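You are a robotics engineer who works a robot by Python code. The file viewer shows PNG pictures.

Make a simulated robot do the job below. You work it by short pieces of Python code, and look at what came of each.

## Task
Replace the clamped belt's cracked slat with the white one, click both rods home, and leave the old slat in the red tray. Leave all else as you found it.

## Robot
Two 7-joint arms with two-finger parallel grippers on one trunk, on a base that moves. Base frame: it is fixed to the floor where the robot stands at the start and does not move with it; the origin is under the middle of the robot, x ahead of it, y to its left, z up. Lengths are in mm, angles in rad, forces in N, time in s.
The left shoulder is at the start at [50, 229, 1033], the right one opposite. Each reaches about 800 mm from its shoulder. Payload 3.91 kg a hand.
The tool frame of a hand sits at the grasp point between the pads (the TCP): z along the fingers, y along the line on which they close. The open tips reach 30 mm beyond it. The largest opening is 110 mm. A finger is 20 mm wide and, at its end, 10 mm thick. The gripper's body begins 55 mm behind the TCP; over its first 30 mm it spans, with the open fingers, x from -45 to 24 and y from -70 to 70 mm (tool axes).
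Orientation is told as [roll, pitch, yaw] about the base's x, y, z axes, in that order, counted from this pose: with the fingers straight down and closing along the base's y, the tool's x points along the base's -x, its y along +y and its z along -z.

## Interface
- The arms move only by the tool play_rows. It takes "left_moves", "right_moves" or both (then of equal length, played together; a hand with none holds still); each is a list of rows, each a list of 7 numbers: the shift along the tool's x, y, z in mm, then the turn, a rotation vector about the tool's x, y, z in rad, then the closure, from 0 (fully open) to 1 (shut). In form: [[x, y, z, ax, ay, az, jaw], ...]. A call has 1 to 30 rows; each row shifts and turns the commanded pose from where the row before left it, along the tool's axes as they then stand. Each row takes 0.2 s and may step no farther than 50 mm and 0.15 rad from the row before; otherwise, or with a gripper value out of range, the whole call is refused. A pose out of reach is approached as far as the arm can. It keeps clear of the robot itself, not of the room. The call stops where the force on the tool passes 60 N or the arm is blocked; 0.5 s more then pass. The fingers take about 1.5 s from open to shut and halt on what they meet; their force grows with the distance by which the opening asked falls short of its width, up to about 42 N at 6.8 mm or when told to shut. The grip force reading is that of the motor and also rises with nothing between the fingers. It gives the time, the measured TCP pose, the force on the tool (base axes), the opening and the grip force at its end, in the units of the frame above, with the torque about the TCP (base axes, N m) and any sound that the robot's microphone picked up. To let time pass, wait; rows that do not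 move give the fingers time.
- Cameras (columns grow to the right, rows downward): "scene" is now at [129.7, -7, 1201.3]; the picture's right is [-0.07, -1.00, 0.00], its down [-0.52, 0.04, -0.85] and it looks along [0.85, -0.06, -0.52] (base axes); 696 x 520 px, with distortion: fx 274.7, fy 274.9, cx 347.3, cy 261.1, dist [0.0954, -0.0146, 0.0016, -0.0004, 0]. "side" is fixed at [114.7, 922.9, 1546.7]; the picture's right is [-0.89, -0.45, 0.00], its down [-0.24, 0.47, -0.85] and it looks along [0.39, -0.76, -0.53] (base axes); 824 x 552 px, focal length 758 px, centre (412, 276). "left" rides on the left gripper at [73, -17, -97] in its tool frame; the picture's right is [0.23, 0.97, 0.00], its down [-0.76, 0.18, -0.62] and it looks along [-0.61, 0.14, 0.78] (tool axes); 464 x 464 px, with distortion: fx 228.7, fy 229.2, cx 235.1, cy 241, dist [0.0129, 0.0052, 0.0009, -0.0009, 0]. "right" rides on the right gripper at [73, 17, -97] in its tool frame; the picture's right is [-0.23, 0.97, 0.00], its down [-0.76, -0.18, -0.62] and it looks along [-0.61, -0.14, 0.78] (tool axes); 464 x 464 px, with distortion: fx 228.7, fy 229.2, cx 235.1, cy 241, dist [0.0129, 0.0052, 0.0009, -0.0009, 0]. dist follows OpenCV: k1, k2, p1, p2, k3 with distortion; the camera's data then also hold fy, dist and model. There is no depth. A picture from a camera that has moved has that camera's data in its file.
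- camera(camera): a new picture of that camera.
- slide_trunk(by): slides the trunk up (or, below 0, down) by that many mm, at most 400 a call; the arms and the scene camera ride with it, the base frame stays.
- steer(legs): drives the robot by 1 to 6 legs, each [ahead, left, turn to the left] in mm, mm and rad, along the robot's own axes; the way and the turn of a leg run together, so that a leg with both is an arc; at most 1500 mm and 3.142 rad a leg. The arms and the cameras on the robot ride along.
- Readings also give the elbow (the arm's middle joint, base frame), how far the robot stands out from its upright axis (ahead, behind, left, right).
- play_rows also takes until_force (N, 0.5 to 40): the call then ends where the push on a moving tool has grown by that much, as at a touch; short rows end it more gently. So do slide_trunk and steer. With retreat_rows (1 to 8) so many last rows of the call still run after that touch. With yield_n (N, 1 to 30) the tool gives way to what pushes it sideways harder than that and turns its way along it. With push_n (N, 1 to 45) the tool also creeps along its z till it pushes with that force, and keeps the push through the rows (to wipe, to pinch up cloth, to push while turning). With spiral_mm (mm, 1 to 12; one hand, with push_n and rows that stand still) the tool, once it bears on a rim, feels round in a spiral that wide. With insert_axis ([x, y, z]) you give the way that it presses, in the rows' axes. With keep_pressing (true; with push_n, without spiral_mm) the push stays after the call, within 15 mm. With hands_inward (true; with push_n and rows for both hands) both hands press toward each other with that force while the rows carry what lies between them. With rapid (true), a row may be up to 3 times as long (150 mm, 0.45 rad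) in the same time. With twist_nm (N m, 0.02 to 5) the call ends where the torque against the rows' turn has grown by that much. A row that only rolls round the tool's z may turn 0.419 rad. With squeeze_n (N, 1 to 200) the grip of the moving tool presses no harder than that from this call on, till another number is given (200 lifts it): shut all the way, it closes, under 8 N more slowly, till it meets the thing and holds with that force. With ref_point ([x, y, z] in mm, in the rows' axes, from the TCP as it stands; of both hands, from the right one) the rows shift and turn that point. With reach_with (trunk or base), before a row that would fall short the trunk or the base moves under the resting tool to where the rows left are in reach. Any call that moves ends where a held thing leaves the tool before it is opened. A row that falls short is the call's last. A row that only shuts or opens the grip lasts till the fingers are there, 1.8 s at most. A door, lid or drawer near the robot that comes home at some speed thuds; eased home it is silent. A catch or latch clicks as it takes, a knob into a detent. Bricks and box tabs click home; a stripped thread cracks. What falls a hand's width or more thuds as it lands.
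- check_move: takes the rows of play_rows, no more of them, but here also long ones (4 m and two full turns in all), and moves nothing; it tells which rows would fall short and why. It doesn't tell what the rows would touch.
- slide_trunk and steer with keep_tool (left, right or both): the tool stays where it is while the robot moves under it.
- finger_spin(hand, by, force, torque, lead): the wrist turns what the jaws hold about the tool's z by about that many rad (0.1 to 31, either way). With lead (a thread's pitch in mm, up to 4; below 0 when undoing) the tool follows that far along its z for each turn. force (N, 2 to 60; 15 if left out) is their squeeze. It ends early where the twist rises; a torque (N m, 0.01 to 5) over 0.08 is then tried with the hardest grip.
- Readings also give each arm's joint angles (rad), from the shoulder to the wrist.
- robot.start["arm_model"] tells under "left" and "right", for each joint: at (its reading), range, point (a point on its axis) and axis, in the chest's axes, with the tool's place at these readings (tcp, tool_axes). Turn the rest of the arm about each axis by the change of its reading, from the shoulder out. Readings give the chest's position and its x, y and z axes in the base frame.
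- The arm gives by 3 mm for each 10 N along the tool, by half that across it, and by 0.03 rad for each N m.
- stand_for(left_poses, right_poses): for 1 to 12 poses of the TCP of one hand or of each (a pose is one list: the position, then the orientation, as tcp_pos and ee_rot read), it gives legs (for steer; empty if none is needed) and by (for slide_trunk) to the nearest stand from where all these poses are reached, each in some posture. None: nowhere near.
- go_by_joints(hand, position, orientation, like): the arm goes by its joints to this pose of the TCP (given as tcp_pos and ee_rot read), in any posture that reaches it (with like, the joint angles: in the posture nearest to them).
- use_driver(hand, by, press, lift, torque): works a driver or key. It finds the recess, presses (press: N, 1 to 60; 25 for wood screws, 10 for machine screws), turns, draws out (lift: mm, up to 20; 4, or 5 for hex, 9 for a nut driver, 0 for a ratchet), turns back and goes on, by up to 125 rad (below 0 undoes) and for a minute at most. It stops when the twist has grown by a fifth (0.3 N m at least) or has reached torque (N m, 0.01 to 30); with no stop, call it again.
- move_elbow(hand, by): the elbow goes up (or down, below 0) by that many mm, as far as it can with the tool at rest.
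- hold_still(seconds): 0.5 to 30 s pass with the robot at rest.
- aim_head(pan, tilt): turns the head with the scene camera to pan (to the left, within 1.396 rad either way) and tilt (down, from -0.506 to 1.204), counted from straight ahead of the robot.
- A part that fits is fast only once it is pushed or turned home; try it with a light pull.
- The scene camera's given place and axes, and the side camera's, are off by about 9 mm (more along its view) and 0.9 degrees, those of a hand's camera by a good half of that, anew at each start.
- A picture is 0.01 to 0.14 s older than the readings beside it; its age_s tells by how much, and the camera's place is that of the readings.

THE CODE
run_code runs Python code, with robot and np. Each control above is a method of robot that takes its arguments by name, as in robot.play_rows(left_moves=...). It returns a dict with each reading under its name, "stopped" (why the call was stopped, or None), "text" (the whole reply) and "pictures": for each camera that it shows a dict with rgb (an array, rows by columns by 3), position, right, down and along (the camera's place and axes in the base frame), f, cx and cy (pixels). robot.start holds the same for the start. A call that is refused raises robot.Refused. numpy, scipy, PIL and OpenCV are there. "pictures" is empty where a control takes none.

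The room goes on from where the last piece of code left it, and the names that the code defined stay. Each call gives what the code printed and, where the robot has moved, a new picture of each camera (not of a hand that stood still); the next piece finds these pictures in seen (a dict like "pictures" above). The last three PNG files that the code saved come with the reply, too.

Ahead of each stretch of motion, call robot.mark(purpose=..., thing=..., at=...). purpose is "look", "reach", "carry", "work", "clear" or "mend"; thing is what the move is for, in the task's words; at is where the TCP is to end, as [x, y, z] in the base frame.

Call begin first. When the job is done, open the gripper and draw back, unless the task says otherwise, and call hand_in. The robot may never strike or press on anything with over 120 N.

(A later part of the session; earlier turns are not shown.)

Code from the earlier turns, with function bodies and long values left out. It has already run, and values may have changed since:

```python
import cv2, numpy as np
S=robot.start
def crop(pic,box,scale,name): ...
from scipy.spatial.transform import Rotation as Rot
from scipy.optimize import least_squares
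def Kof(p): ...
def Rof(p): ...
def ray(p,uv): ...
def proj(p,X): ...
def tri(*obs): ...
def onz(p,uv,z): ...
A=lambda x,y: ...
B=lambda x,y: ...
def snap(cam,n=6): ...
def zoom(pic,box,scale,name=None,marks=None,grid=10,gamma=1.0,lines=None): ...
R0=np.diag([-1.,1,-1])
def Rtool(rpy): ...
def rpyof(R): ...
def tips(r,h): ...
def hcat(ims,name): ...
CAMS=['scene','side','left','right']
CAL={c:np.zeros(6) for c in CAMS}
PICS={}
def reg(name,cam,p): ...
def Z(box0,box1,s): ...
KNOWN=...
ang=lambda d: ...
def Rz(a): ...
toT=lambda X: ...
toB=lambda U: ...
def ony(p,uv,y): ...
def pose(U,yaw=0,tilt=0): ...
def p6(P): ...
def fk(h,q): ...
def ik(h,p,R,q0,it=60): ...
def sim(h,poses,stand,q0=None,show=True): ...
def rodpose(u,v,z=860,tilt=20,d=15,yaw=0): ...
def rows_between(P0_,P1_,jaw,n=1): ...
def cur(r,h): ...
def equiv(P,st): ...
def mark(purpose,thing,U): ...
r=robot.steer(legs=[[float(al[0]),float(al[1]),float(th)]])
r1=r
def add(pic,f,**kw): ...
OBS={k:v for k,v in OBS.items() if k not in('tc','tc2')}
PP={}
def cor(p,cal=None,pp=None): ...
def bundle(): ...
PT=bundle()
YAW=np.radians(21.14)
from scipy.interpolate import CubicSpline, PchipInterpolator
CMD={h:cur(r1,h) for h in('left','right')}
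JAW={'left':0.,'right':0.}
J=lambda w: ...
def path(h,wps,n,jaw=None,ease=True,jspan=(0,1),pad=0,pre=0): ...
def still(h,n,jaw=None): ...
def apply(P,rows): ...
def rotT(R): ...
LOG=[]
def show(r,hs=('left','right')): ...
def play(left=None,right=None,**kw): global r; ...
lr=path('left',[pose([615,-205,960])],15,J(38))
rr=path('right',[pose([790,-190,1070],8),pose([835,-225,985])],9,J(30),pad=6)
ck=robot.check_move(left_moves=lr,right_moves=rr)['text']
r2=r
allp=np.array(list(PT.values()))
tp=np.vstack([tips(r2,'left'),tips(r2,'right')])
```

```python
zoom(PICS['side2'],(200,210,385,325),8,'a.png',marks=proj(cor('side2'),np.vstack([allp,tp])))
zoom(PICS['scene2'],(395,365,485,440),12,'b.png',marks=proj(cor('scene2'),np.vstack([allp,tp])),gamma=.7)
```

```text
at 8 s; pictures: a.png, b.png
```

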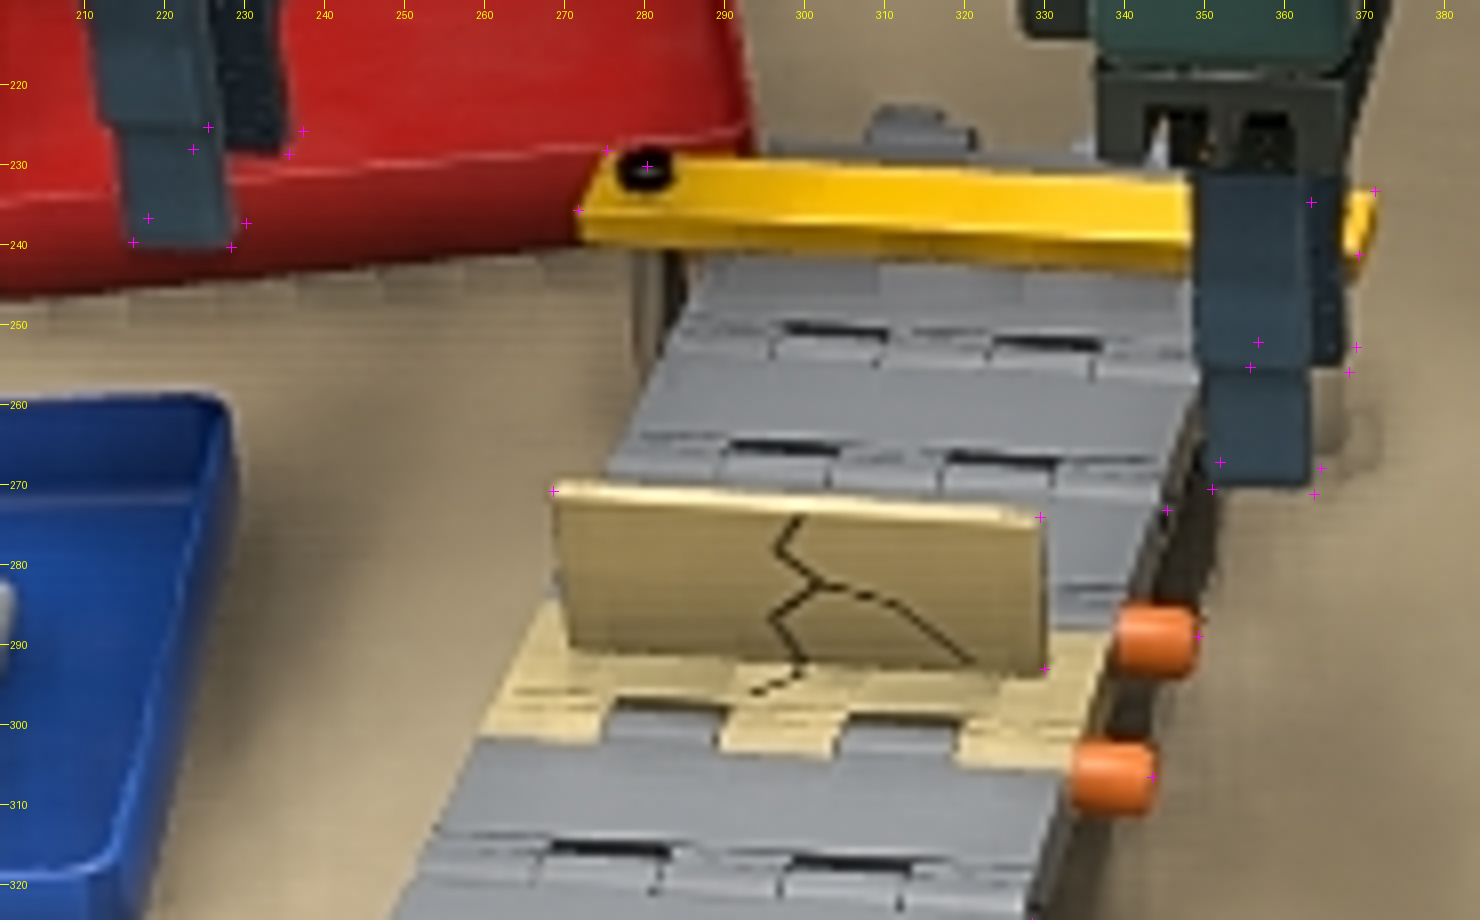

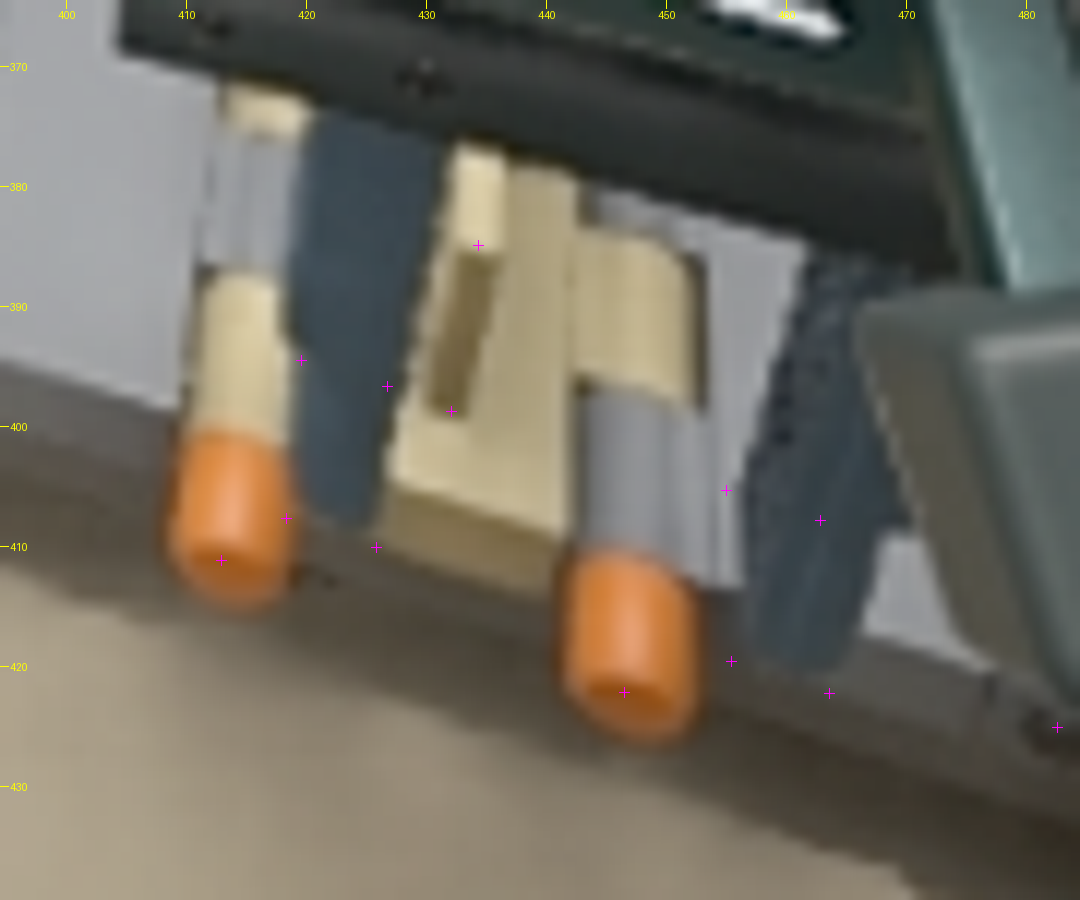

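```python
for h in('left','right'):
    for i,rr_ in enumerate([S,r1,r2]):
        p,R=cur(rr_,h);q=PICS[h+str(i)];print(h,i,R.T@(q['position']-p),np.degrees(Rot.from_matrix(R.T@Rof(q)).as_rotvec()))
add('left2',Z(0,110,7),yRn2=(168,168),holeR1=(1076,532),holeR2=(667,450))
add('left2',Z(215,160,7),finn=(103,556),finnb=(108,398),headL=(321,243),holeL1=(628,401),holeL2=(939,464),yLn2=(1353,418),yLn1=(1526,457),boltLn=(1398,531),rn1=(1615,668),rn2=(1541,738))
add('left2',Z(0,110,7),headR=(1470,517))
add('right2',Z(0,0,4),boltRf=(162,590),yRf1=(166,661),yRf2=(278,632),finf=(1026,152),wc1=(1215,784),wc2=(846,915),wfinL=(1225,917),wfinR=(888,1022))
add('scene2',Z(395,365,12),headL=(240,573),headR=(640,708),finn=(478,252),finnb=(445,417))
add('side2',Z(200,210,8),headR=(1197,646),yRn1=(1377,191))
add('scene1',Z(500,300,6),holeR2=(133,830))
TL2=tips(r2,'left');TR2=tips(r2,'right')
KNOWN+=[('right2',TR2[1],(204.3,198.7),1.5),('right2',TR2[5],(256.5,187.3),1.5),('right2',TR2[0],(213.5,226),1.5),
('left2',TL2[1],(205,181),1.5),('left2',TL2[5],(267,194),1.5),('left2',TL2[4],(259.5,219),1.5),
('side2',TR2[7],(215,240.2),.7),('side2',TR2[6],(227.6,240.9),.7),('side2',TR2[1],(235.2,228.8),.7),('side2',TL2[7],(350,270),.7),('side2',TL2[6],(362.8,270.6),.7),('side2',TL2[1],(367,255.2),.7),
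('scene2',TL2[1],(456,419.8),.8),('scene2',TL2[5],(425.7,409),.8)]
PT=bundle()
for k,v in PT.items(): print(k,toT(v).round(1))
print([ang(PT[a_]-PT[b_])-90 for a_,b_ in[('boltLn','boltRn'),('boltLf','boltRf'),('yLn1','yRn1'),('yLf1','yRf1')]])
for k,v in PP.items(): print(k,v[:3],np.degrees(v[3:]))
```

```text
left 0 [ 71.4   -17.303 -97.417] [-32.482 -25.706  73.73 ]
left 1 [ 72.024 -17.795 -97.972] [-32.451 -25.646  73.808]
left 2 [ 72.641 -17.574 -97.471] [-32.396 -25.818  73.65 ]
right 0 [ 74.486  17.978 -96.193] [-27.486 -34.382  98.746]
right 1 [ 72.753  16.675 -98.49 ] [-27.375 -34.272  98.802]
right 2 [ 72.914  19.212 -95.659] [-27.411 -34.649  98.687]
scene [  4.6   -10.128  -6.568] [-0.228  0.527  1.191]
side [ 2.532  0.83  -2.696] [-0.027  0.552 -0.08 ]
left [ 2.122  4.246 -2.941] [-0.009 -0.213  0.172]
right [-0.081  1.198  8.504] [ 0.18   0.01  -0.261]
rms 0.42094662238440905 [('yLn1', 'left0', [-1.4, -0.2]), ('known', 'left0', [1.2, -1.4]), ('known', 'left0', [1.3, 0.3]), ('known', 'left0', [-0.5, -1.5]), ('known', 'left2', [2.5, -0.1]), ('known', 'left2', [-2.1, 0.4]), ('known', 'right0', [1.5, 1.0]), ('known', 'right0', [-0.6, 1.8]), ('known', 'right2', [-2.3, -0.0]), ('headL', 'scene0', [0.9, 0.6]), ('headR', 'scene0', [0.7, 0.8]), ('known', 'scene0', [-0.9, -1.0]), ('known', 'scene0', [1.2, -0.1]), ('known', 'scene0', [-1.9, 0.5]), ('known', 'scene2', [0.5, 0.9])]
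boltLn [636.2 -17.5 883.4]
boltLf [790.5 -18.  883.3]
yLn1 [623.9  -3.3 877.6]
yLn2 [623.6 -31.2 878.4]
yLf1 [803.   -3.6 878.8]
yLf2 [803.  -32.  878.9]
rn1 [669.1  74.1 852.2]
rn2 [686.1  74.  852.8]
rf1 [740.6  73.8 852.5]
rf2 [757.4  73.8 852.9]
rnb [669.8  73.9 819.7]
finf [ 763.1 -195.4  906.1]
finn [ 663.3 -195.   906.6]
finnb [ 664.1 -195.5  869.9]
wfinL [ 922.9 -166.4  877. ]
wfinR [ 940.  -263.7  876.7]
wc1 [ 904.9 -159.1  838.9]
wc2 [ 925.4 -275.5  839.5]
headL [ 638.  -170.6  862. ]
headR [ 637.7 -220.5  862.3]
holeL1 [ 652.6 -118.9  861.3]
holeL2 [652.6 -68.1 861. ]
holeL4 [655.5  34.9 861. ]
boltRn [ 635.9 -373.5  883. ]
boltRf [ 789.6 -373.5  883.1]
yRf2 [ 802.5 -360.2  878.5]
yRf1 [ 802.7 -386.7  879.3]
yRn2 [ 623.2 -359.6  877.7]
yRn1 [ 623.1 -386.2  879.7]
holeR1 [ 652.3 -271.3  861.6]
holeR2 [ 652.4 -322.   862.2]
[np.float64(21.077145770336955), np.float64(21.0077628134558), np.float64(21.02087656177582), np.float64(21.101825407175994)]
left0 [-0.256 -0.421 -0.094] [ 0.019 -0.025 -0.022]
left1 [ 0.412 -0.069  0.038] [0.011 0.042 0.006]
right0 [-0.161  0.489  0.515] [-0.009 -0.027 -0.001]
right1 [ 0.678 -0.142  0.008] [0.003 0.044 0.017]
scene0 [-0.058 -0.059 -0.629] [-0.033 -0.004  0.001]
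scene1 [0.152 0.139 0.441] [0.007 0.02  0.005]
side0 [-0.  0. -0.] [-0. -0. -0.]
left2 [-0.078  0.664  0.027] [-0.031 -0.021  0.021]
right2 [-0.442 -0.276 -0.437] [ 0.011 -0.015 -0.023]
scene2 [-0.063 -0.133  0.11 ] [ 0.023 -0.012  0.001]
side2 [ 0. -0.  0.] [0. 0. 0.]
at 8 s; pictures: none, as the robot has not moved
```

```python
def poseT(U,rx=0,ry=0,rz=0): return toB(U),Rz(YAW)@Rot.from_euler('xyz',np.radians([rx,ry,rz])).as_matrix()@R0
CMD['left']=poseT([614.9,-202.8,959.4],.15,0,.15)
mark('reach','right rod of the cracked slat',[641,-221,873])
play(path('left',[poseT([637,-220,912],0,0,-.05),poseT([641,-221,873],0,0,-.05)],7,J(30)))
r3=r
for c_ in['left','side','scene']: reg(c_+'3',c_,snap(c_,4))
def cyl(u0,u1,v,z,rad):
    a=np.linspace(0,2*np.pi,25)
    return [toB(np.c_[np.full(25,u),v+rad*np.cos(a),z+rad*np.sin(a)]) for u in(u0,u1)]
mod=cyl(637.3,653.1,-221,861.3,7.5)+cyl(637.3,653.1,-170.2,861.3,7.5)+[toB([[653.1,v,869.3] for v in np.linspace(-350,-40,20)])]
zoom(PICS['left3'],(120,150,380,310),6,'a.png',lines=[proj(cor('left3'),m) for m in mod],gamma=.7)
hcat([zoom(PICS['side3'],(310,250,380,325),9,lines=[proj(cor('side3'),m) for m in mod],gamma=.7),zoom(PICS['scene3'],(395,375,485,450),9,lines=[proj(cor('scene3'),m) for m in mod],gamma=.7)],'b.png')
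```

```text
t 9.8 stopped None {"left joints allow a turn about the tool's z of": [0.873, -5.061]}
  left [ 640.9 -222.2  872.6] [-0.23  0.11 -0.46] cmd [ 641. -221.  873.] [ 0.    0.   -0.05] F [ 0.3 -0.   0.3] T [-0.01  0.    0.04] w 29.0 0.0 elb [ 499.   29. 1141.]
at 10 s; pictures: scene, left, side, a.png, b.png
```

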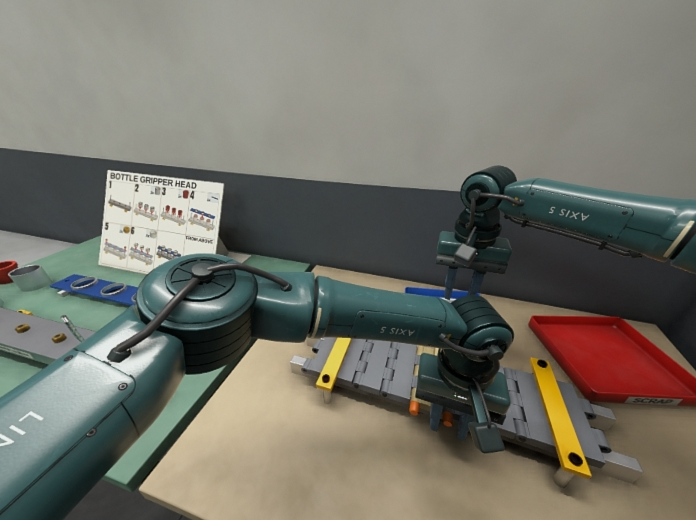

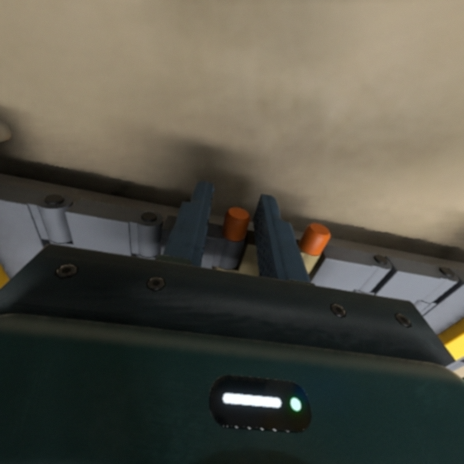

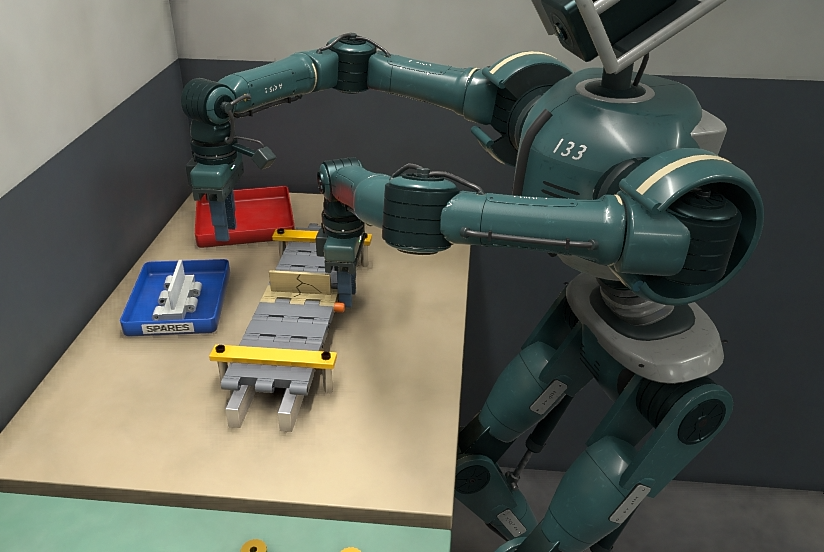

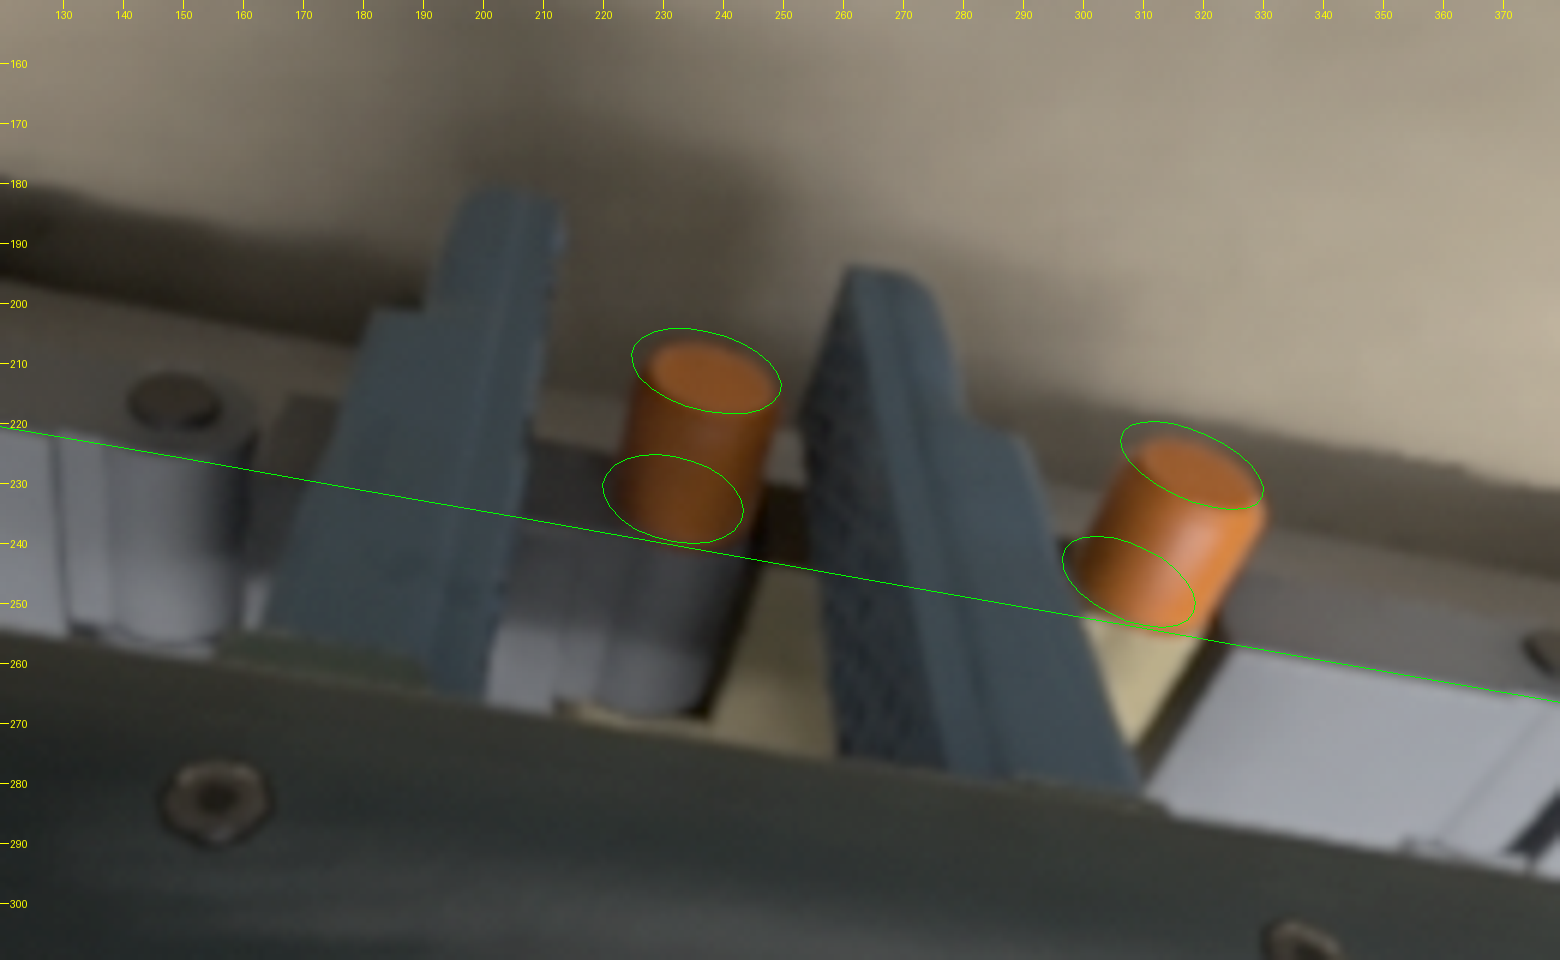

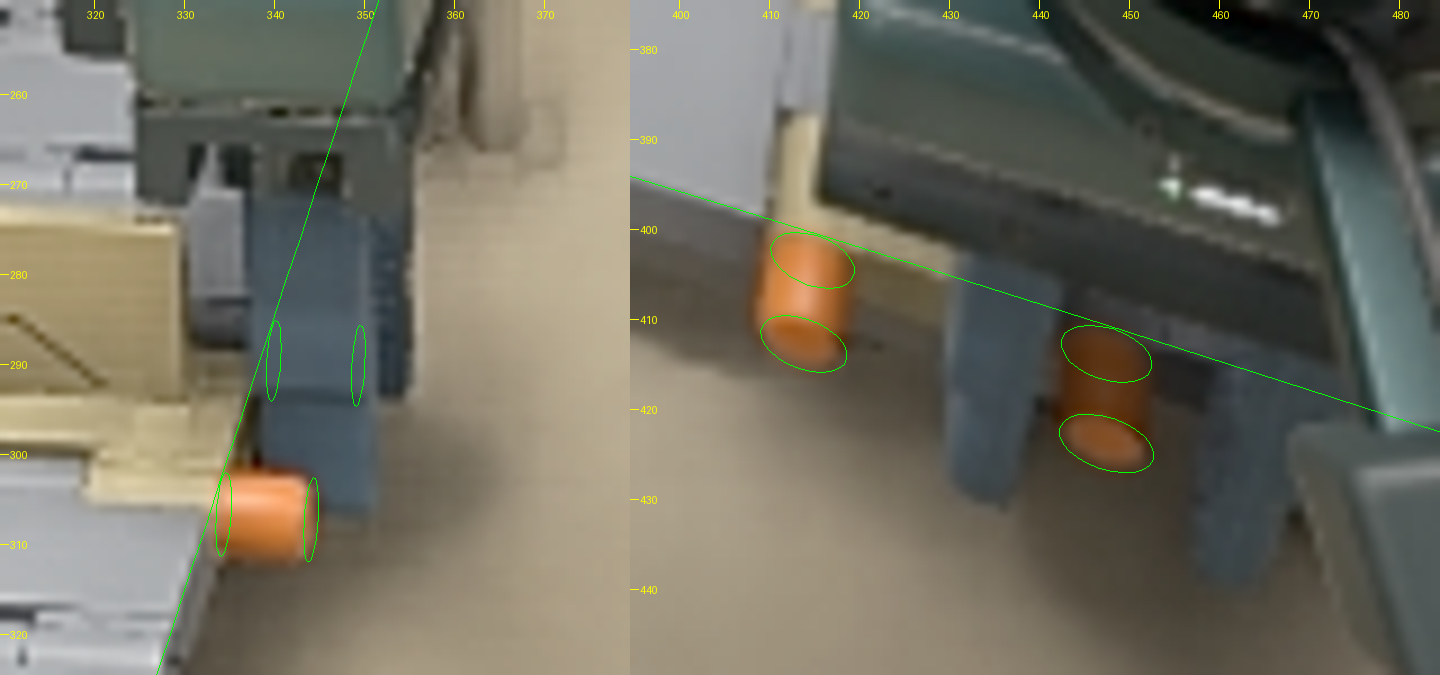

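```python
def nudge(h,d=(0,0,0),rx=0,ry=0,rz=0,about=None):
    p,R=CMD[h];Q=Rz(YAW)@Rot.from_euler('xyz',np.radians([rx,ry,rz])).as_matrix()@Rz(YAW).T
    if about is not None: c=toB(about);p=c+Q@(p-c)
    return p+toB(d),Q@R
play(path('left',[nudge('left',(.5,1.6,0),.2,0,.35)],2,J(19))+still('left',1,1.0)+still('left',2,1.0))
mark('work','right rod of the cracked slat',[544,-220,873])
play(path('left',[nudge('left',(-12,0,0))],4,ease=False))
zoom(snap('left',3),(120,150,380,310),5,'a.png',gamma=.7)
```

```text
t 11.1 stopped None {'left_mean force': [-3.34, 0.85, -0.16], 'right_mean force': [-0.02, 0.2, 0.1], "left joints allow a turn about the tool's z of": [0.873, -5.061]}
  left [ 641.2 -222.1  873.4] [0.29 0.29 0.17] cmd [ 641.5 -219.4  873. ] [0.2 0.  0.3] F [-2.2  3.3  0.9] T [-0.08 -0.02 -0.01] w 13.5 41.9 elb [ 503.   30. 1144.]
t 12.3 stopped None {"left joints allow a turn about the tool's z of": [1.047, -4.887], 'heard': 'pop'}
  left [ 630.  -220.7  872.8] [0.29 0.17 0.17] cmd [ 629.5 -219.4  873. ] [0.2 0.  0.3] F [ 0.4 -0.3  0. ] T [ 0.02  0.   -0.02] w 13.5 42.6 elb [ 499.   37. 1148.]
at 12 s; pictures: scene, left, side, a.png
```

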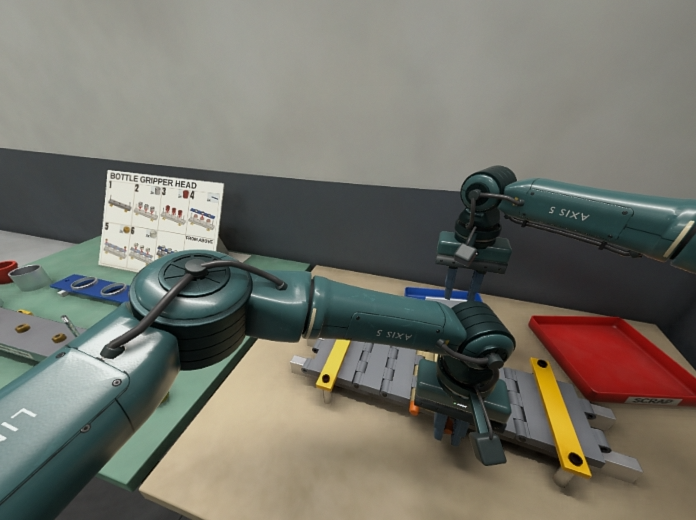

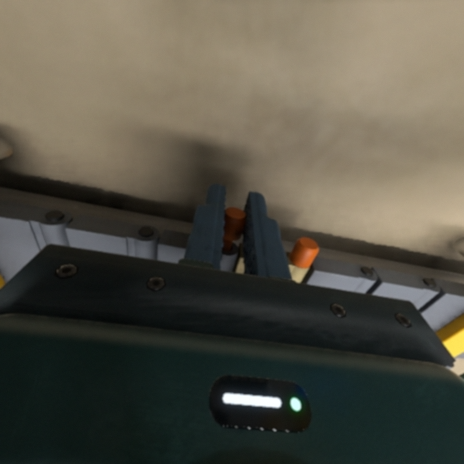

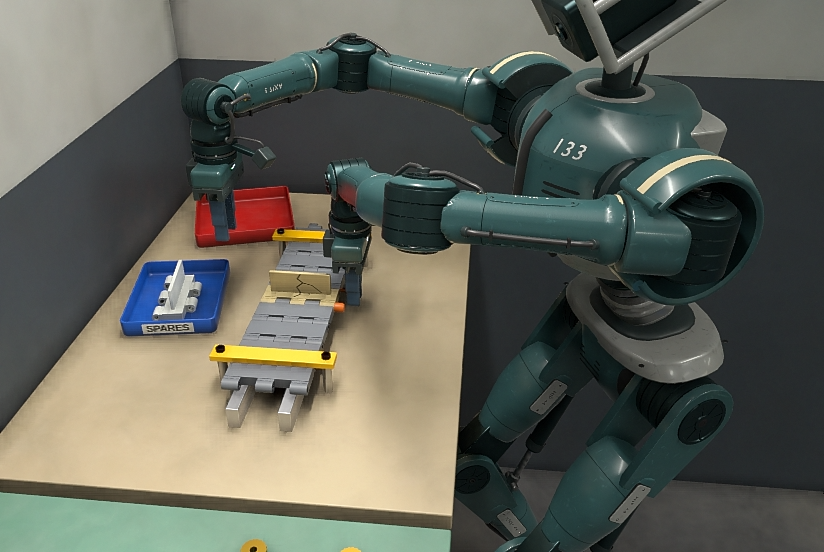

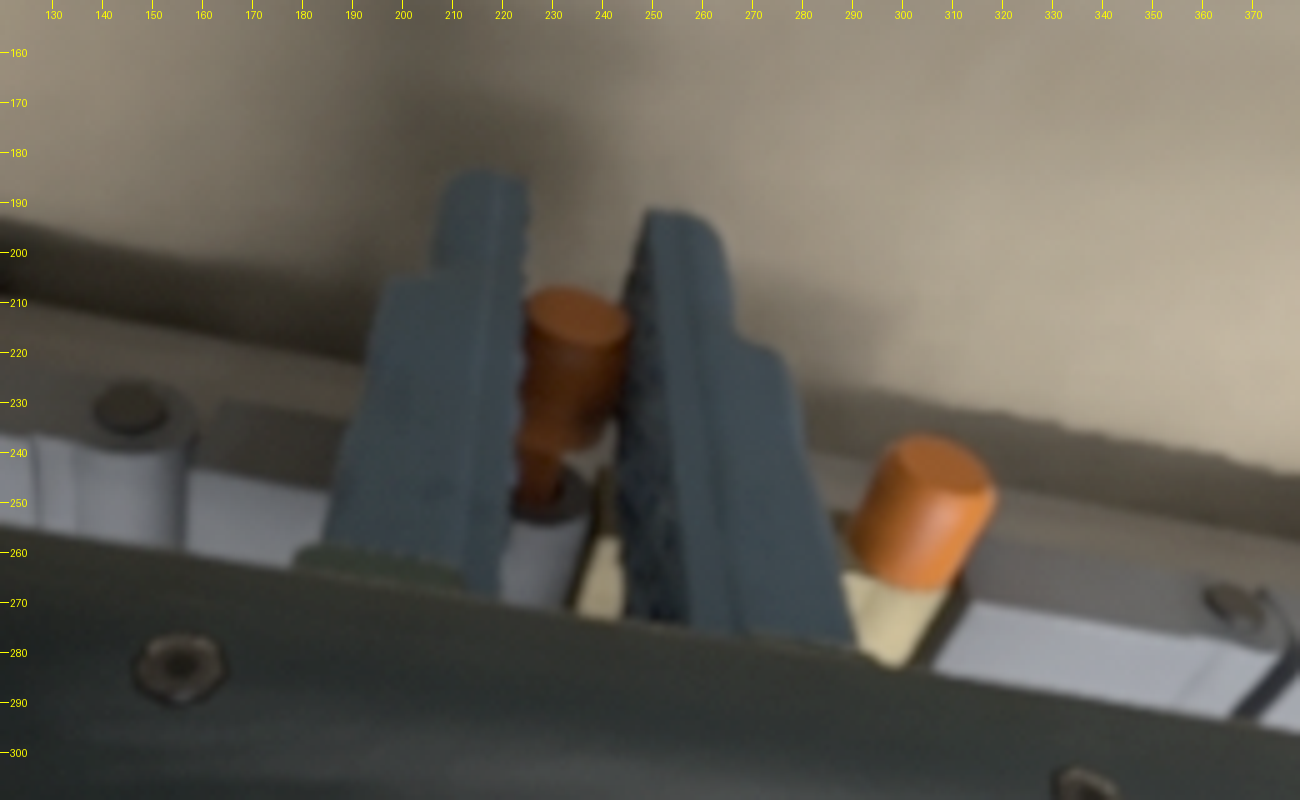

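```python
q4=reg('right4','right',snap('right',12))
hcat([zoom(PICS['right2'],(185,5,245,75),12,gamma=.7),zoom(q4,(185,5,245,75),12,gamma=.7)],'a.png')
for p in(PICS['right2'],q4):
    a_=p['rgb'].astype(int)
    print([(x,int(np.argmin(a_[18:34,x].sum(1))+18),a_[np.argmin(a_[18:34,x].sum(1))+18,x].tolist()) for x in range(203,222,2)])
print(toT(q4['position']))
```

```text
[(203, 28, [68, 49, 24]), (205, 28, [51, 36, 21]), (207, 27, [53, 35, 15]), (209, 26, [92, 70, 45]), (211, 26, [82, 65, 48]), (213, 25, [62, 42, 20]), (215, 25, [69, 55, 40]), (217, 24, [58, 40, 19]), (219, 24, [35, 23, 10]), (221, 23, [37, 22, 2])]
[(203, 28, [43, 26, 7]), (205, 28, [33, 22, 11]), (207, 27, [37, 20, 5]), (209, 26, [64, 36, 14]), (211, 26, [84, 57, 42]), (213, 25, [52, 28, 10]), (215, 25, [62, 49, 38]), (217, 24, [40, 25, 9]), (219, 24, [33, 22, 12]), (221, 23, [26, 11, 0])]
[ 763.237 -207.204 1081.8  ]
at 12 s; pictures: a.png
```

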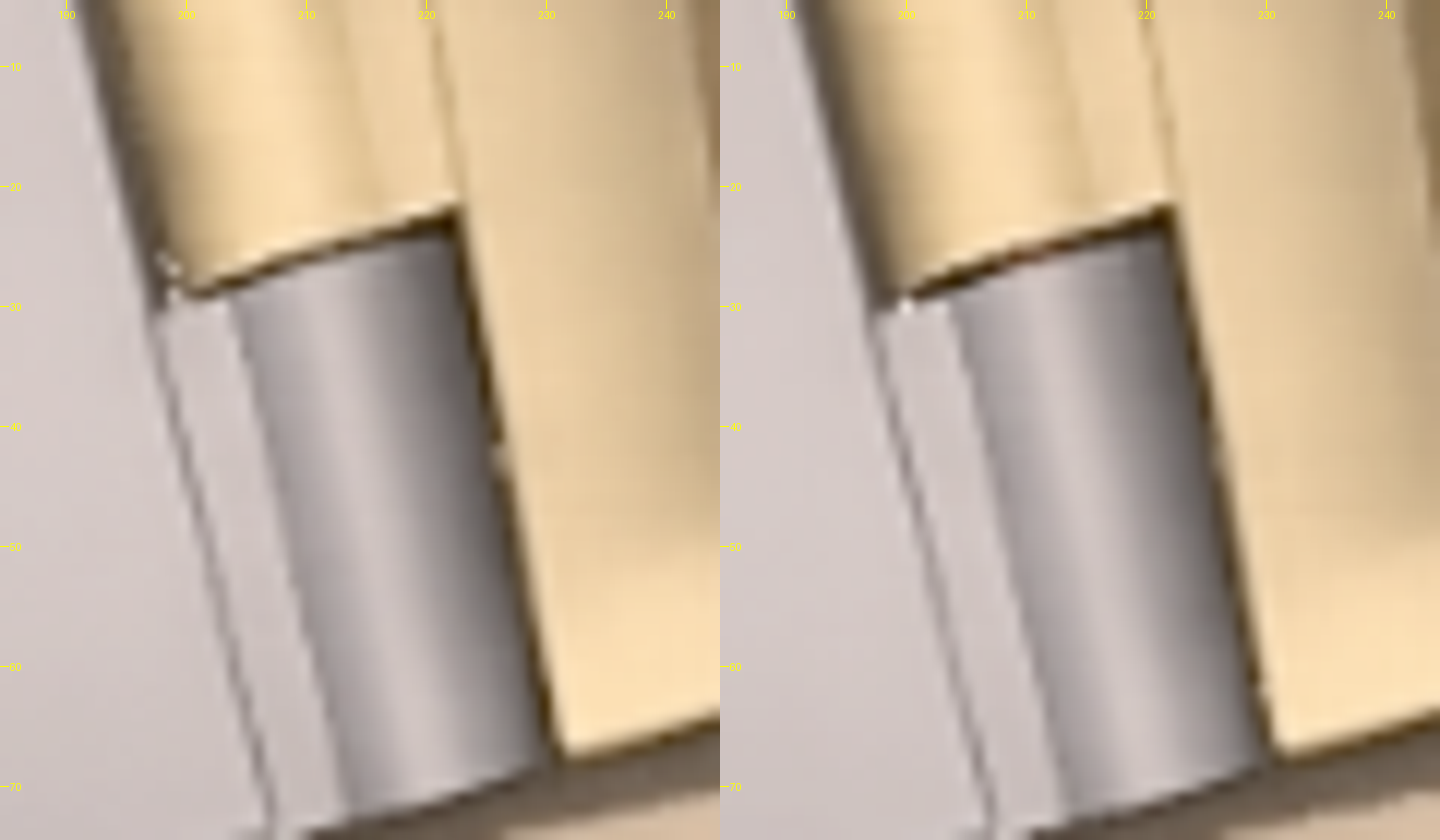

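```python
mark('work','right rod of the cracked slat',[544,-221,873])
play(path('left',[nudge('left',(-85.5,0,0))],9))
r5=r
for c_ in CAMS: reg(c_+'5',c_,snap(c_,6))
mod=[toB([[u,-221,861.3] for u in np.linspace(540,680,12)])]
zoom(PICS['left5'],(120,150,380,310),5,'a.png',gamma=.7)
hcat([zoom(PICS['side5'],(310,250,430,325),8,lines=[proj(cor('side5'),m) for m in mod],gamma=.7),zoom(PICS['scene5'],(395,375,505,520),6,lines=[proj(cor('scene5'),m) for m in mod],gamma=.7)],'b.png')
hcat([zoom(q4,(185,5,245,75),10,gamma=.7),zoom(PICS['right5'],(185,5,245,75),10,gamma=.7)],'c.png')
```

```text
t 14.6 stopped None {"left joints allow a turn about the tool's z of": [1.222, -4.363]}
  left [ 544.9 -222.   872.3] [0.11 0.06 0.29] cmd [ 544.  -219.4  873. ] [0.2 0.  0.3] F [0.7 1.5 1.3] T [-0.02 -0.07  0.11] w 13.5 41.7 elb [ 502.   58. 1162.]
at 15 s; pictures: scene, left, side, a.png, b.png, c.png
```

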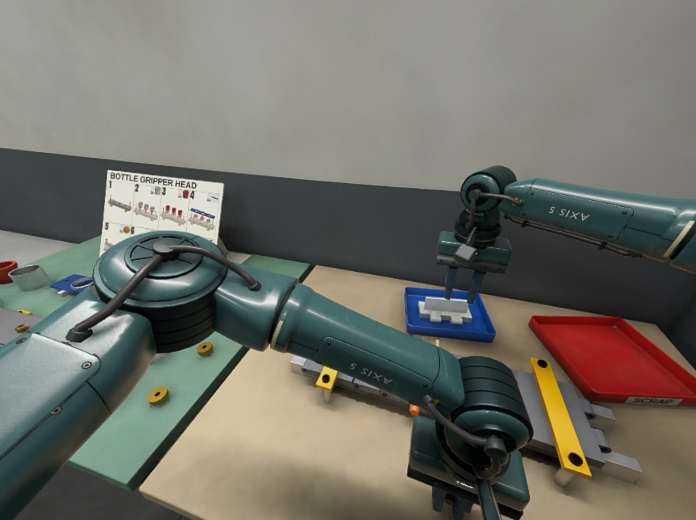

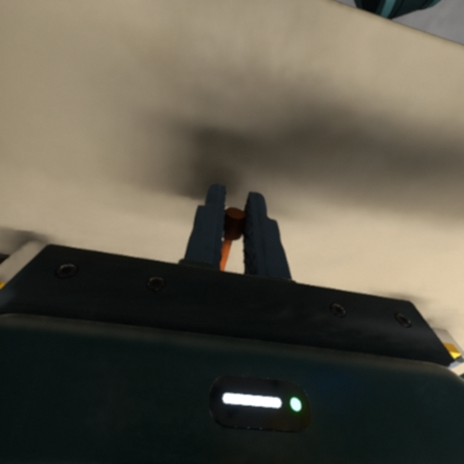

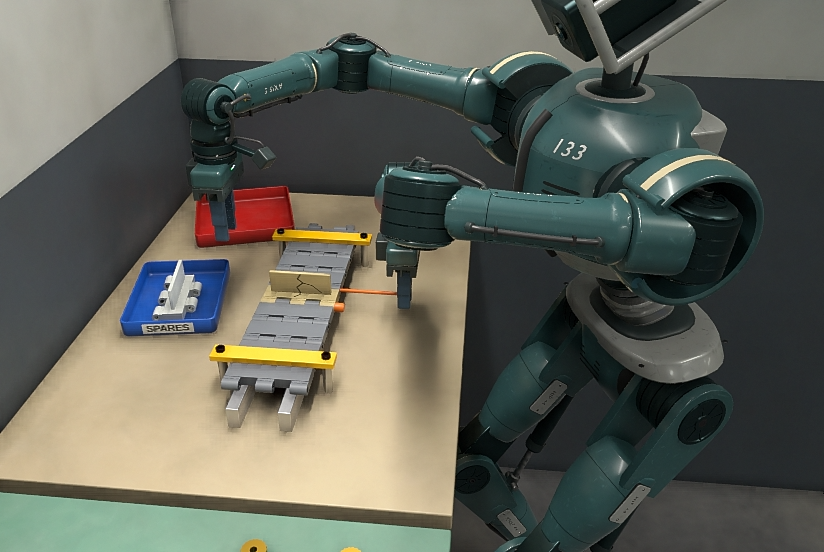

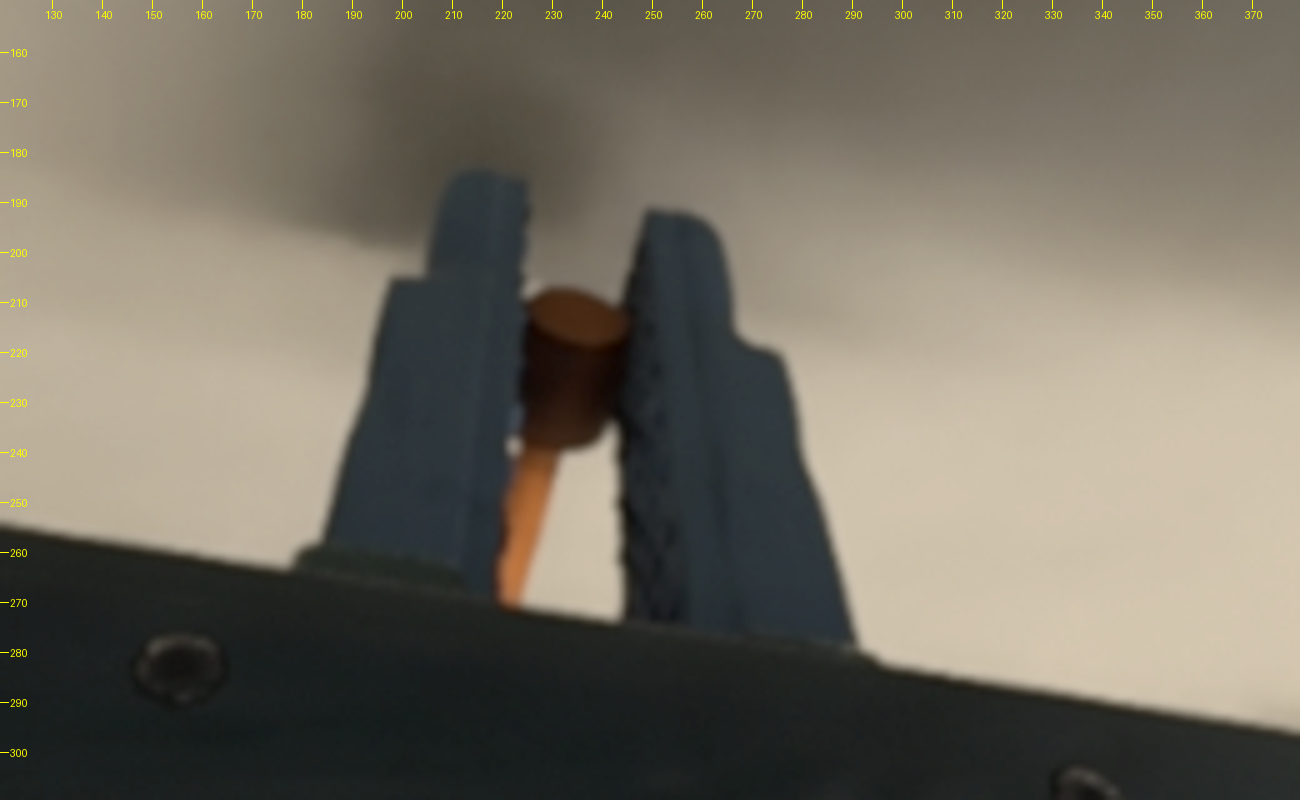

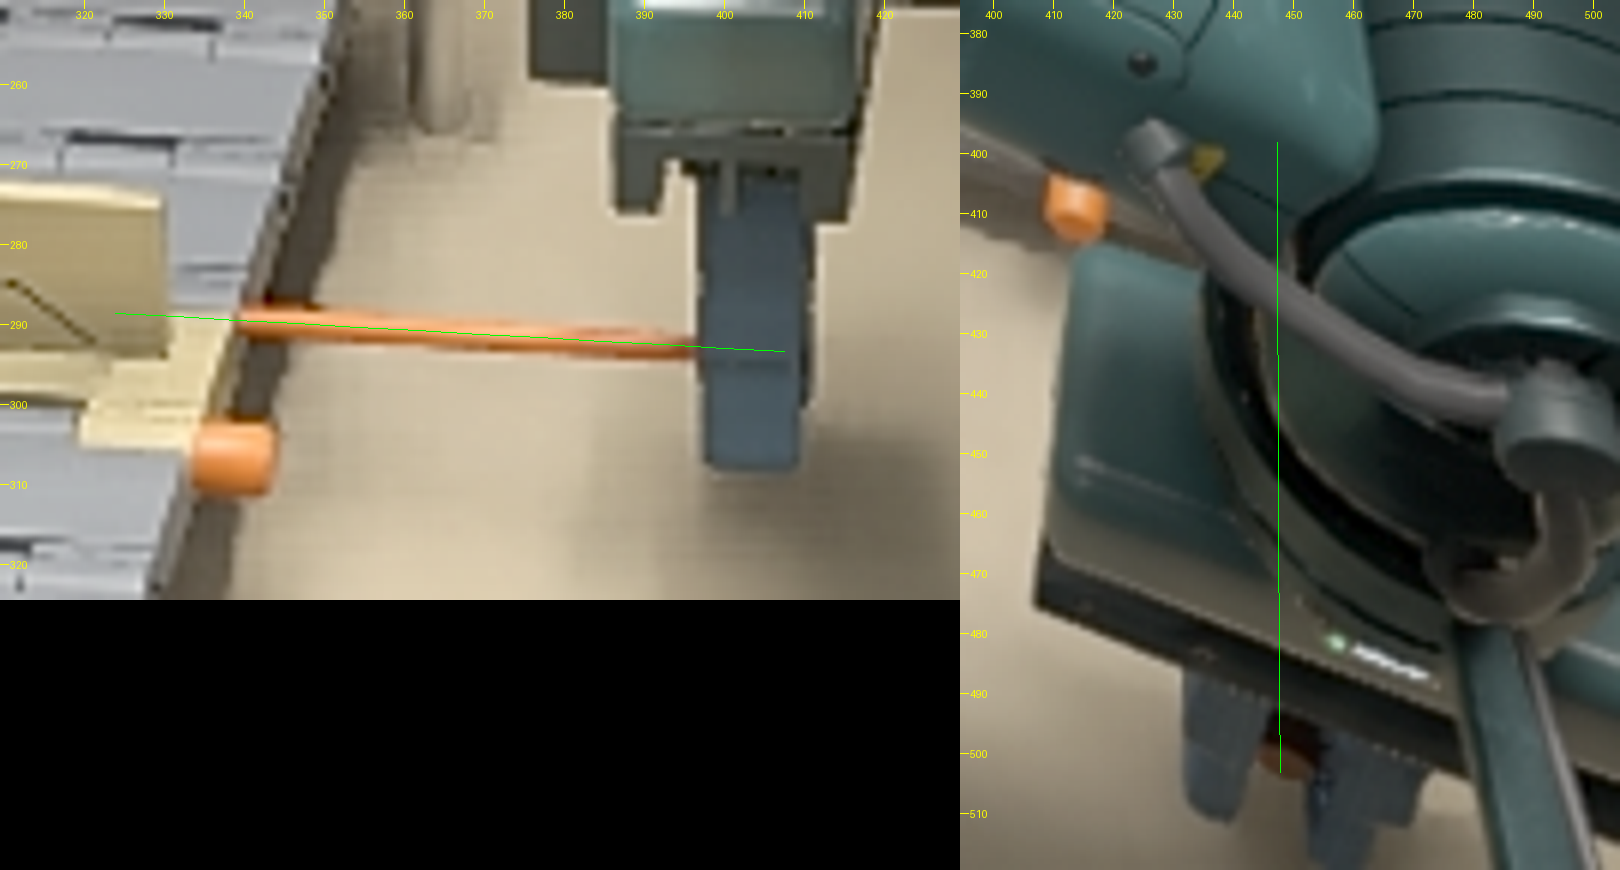

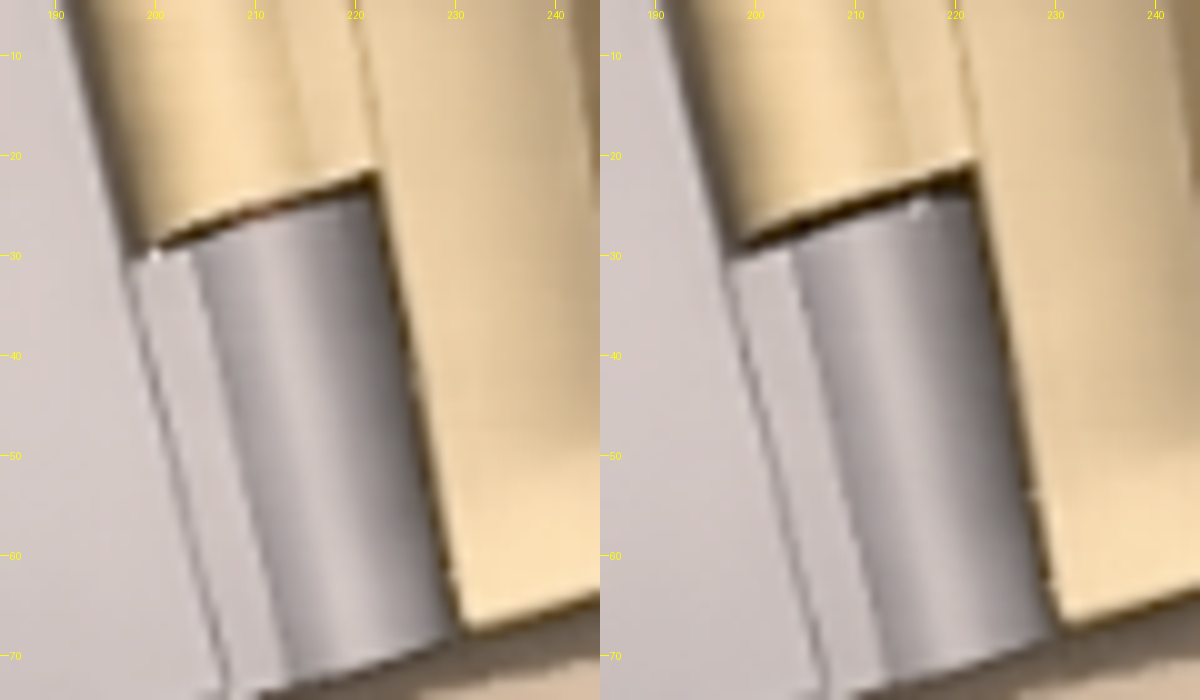

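```python
R_OUT=CMD['left']
mark('clear','right rod of the cracked slat',[544,-221,873])
play(still('left',1,J(30)))
for c_ in['left','side','scene']: reg(c_+'6',c_,snap(c_,4))
zoom(PICS['left6'],(120,150,380,310),4,'a.png',gamma=.7)
zoom(PICS['side6'],(310,250,430,325),8,'b.png',lines=[proj(cor('side5'),m) for m in mod],gamma=.7)
```

```text
t 15.2 stopped None {'left_mean force': [-0.09, 0.72, -0.28], 'right_mean force': [0.08, 0.16, -0.12], "left joints allow a turn about the tool's z of": [1.222, -4.363]}
  left [ 545.1 -221.8  871.5] [0.11 0.06 0.29] cmd [ 544.  -219.4  873. ] [0.2 0.  0.3] F [-0.1  0.  -0.6] T [-0.02  0.02 -0.02] w 30.4 0.1 elb [ 502.   58. 1162.]
at 15 s; pictures: scene, left, side, a.png, b.png
```

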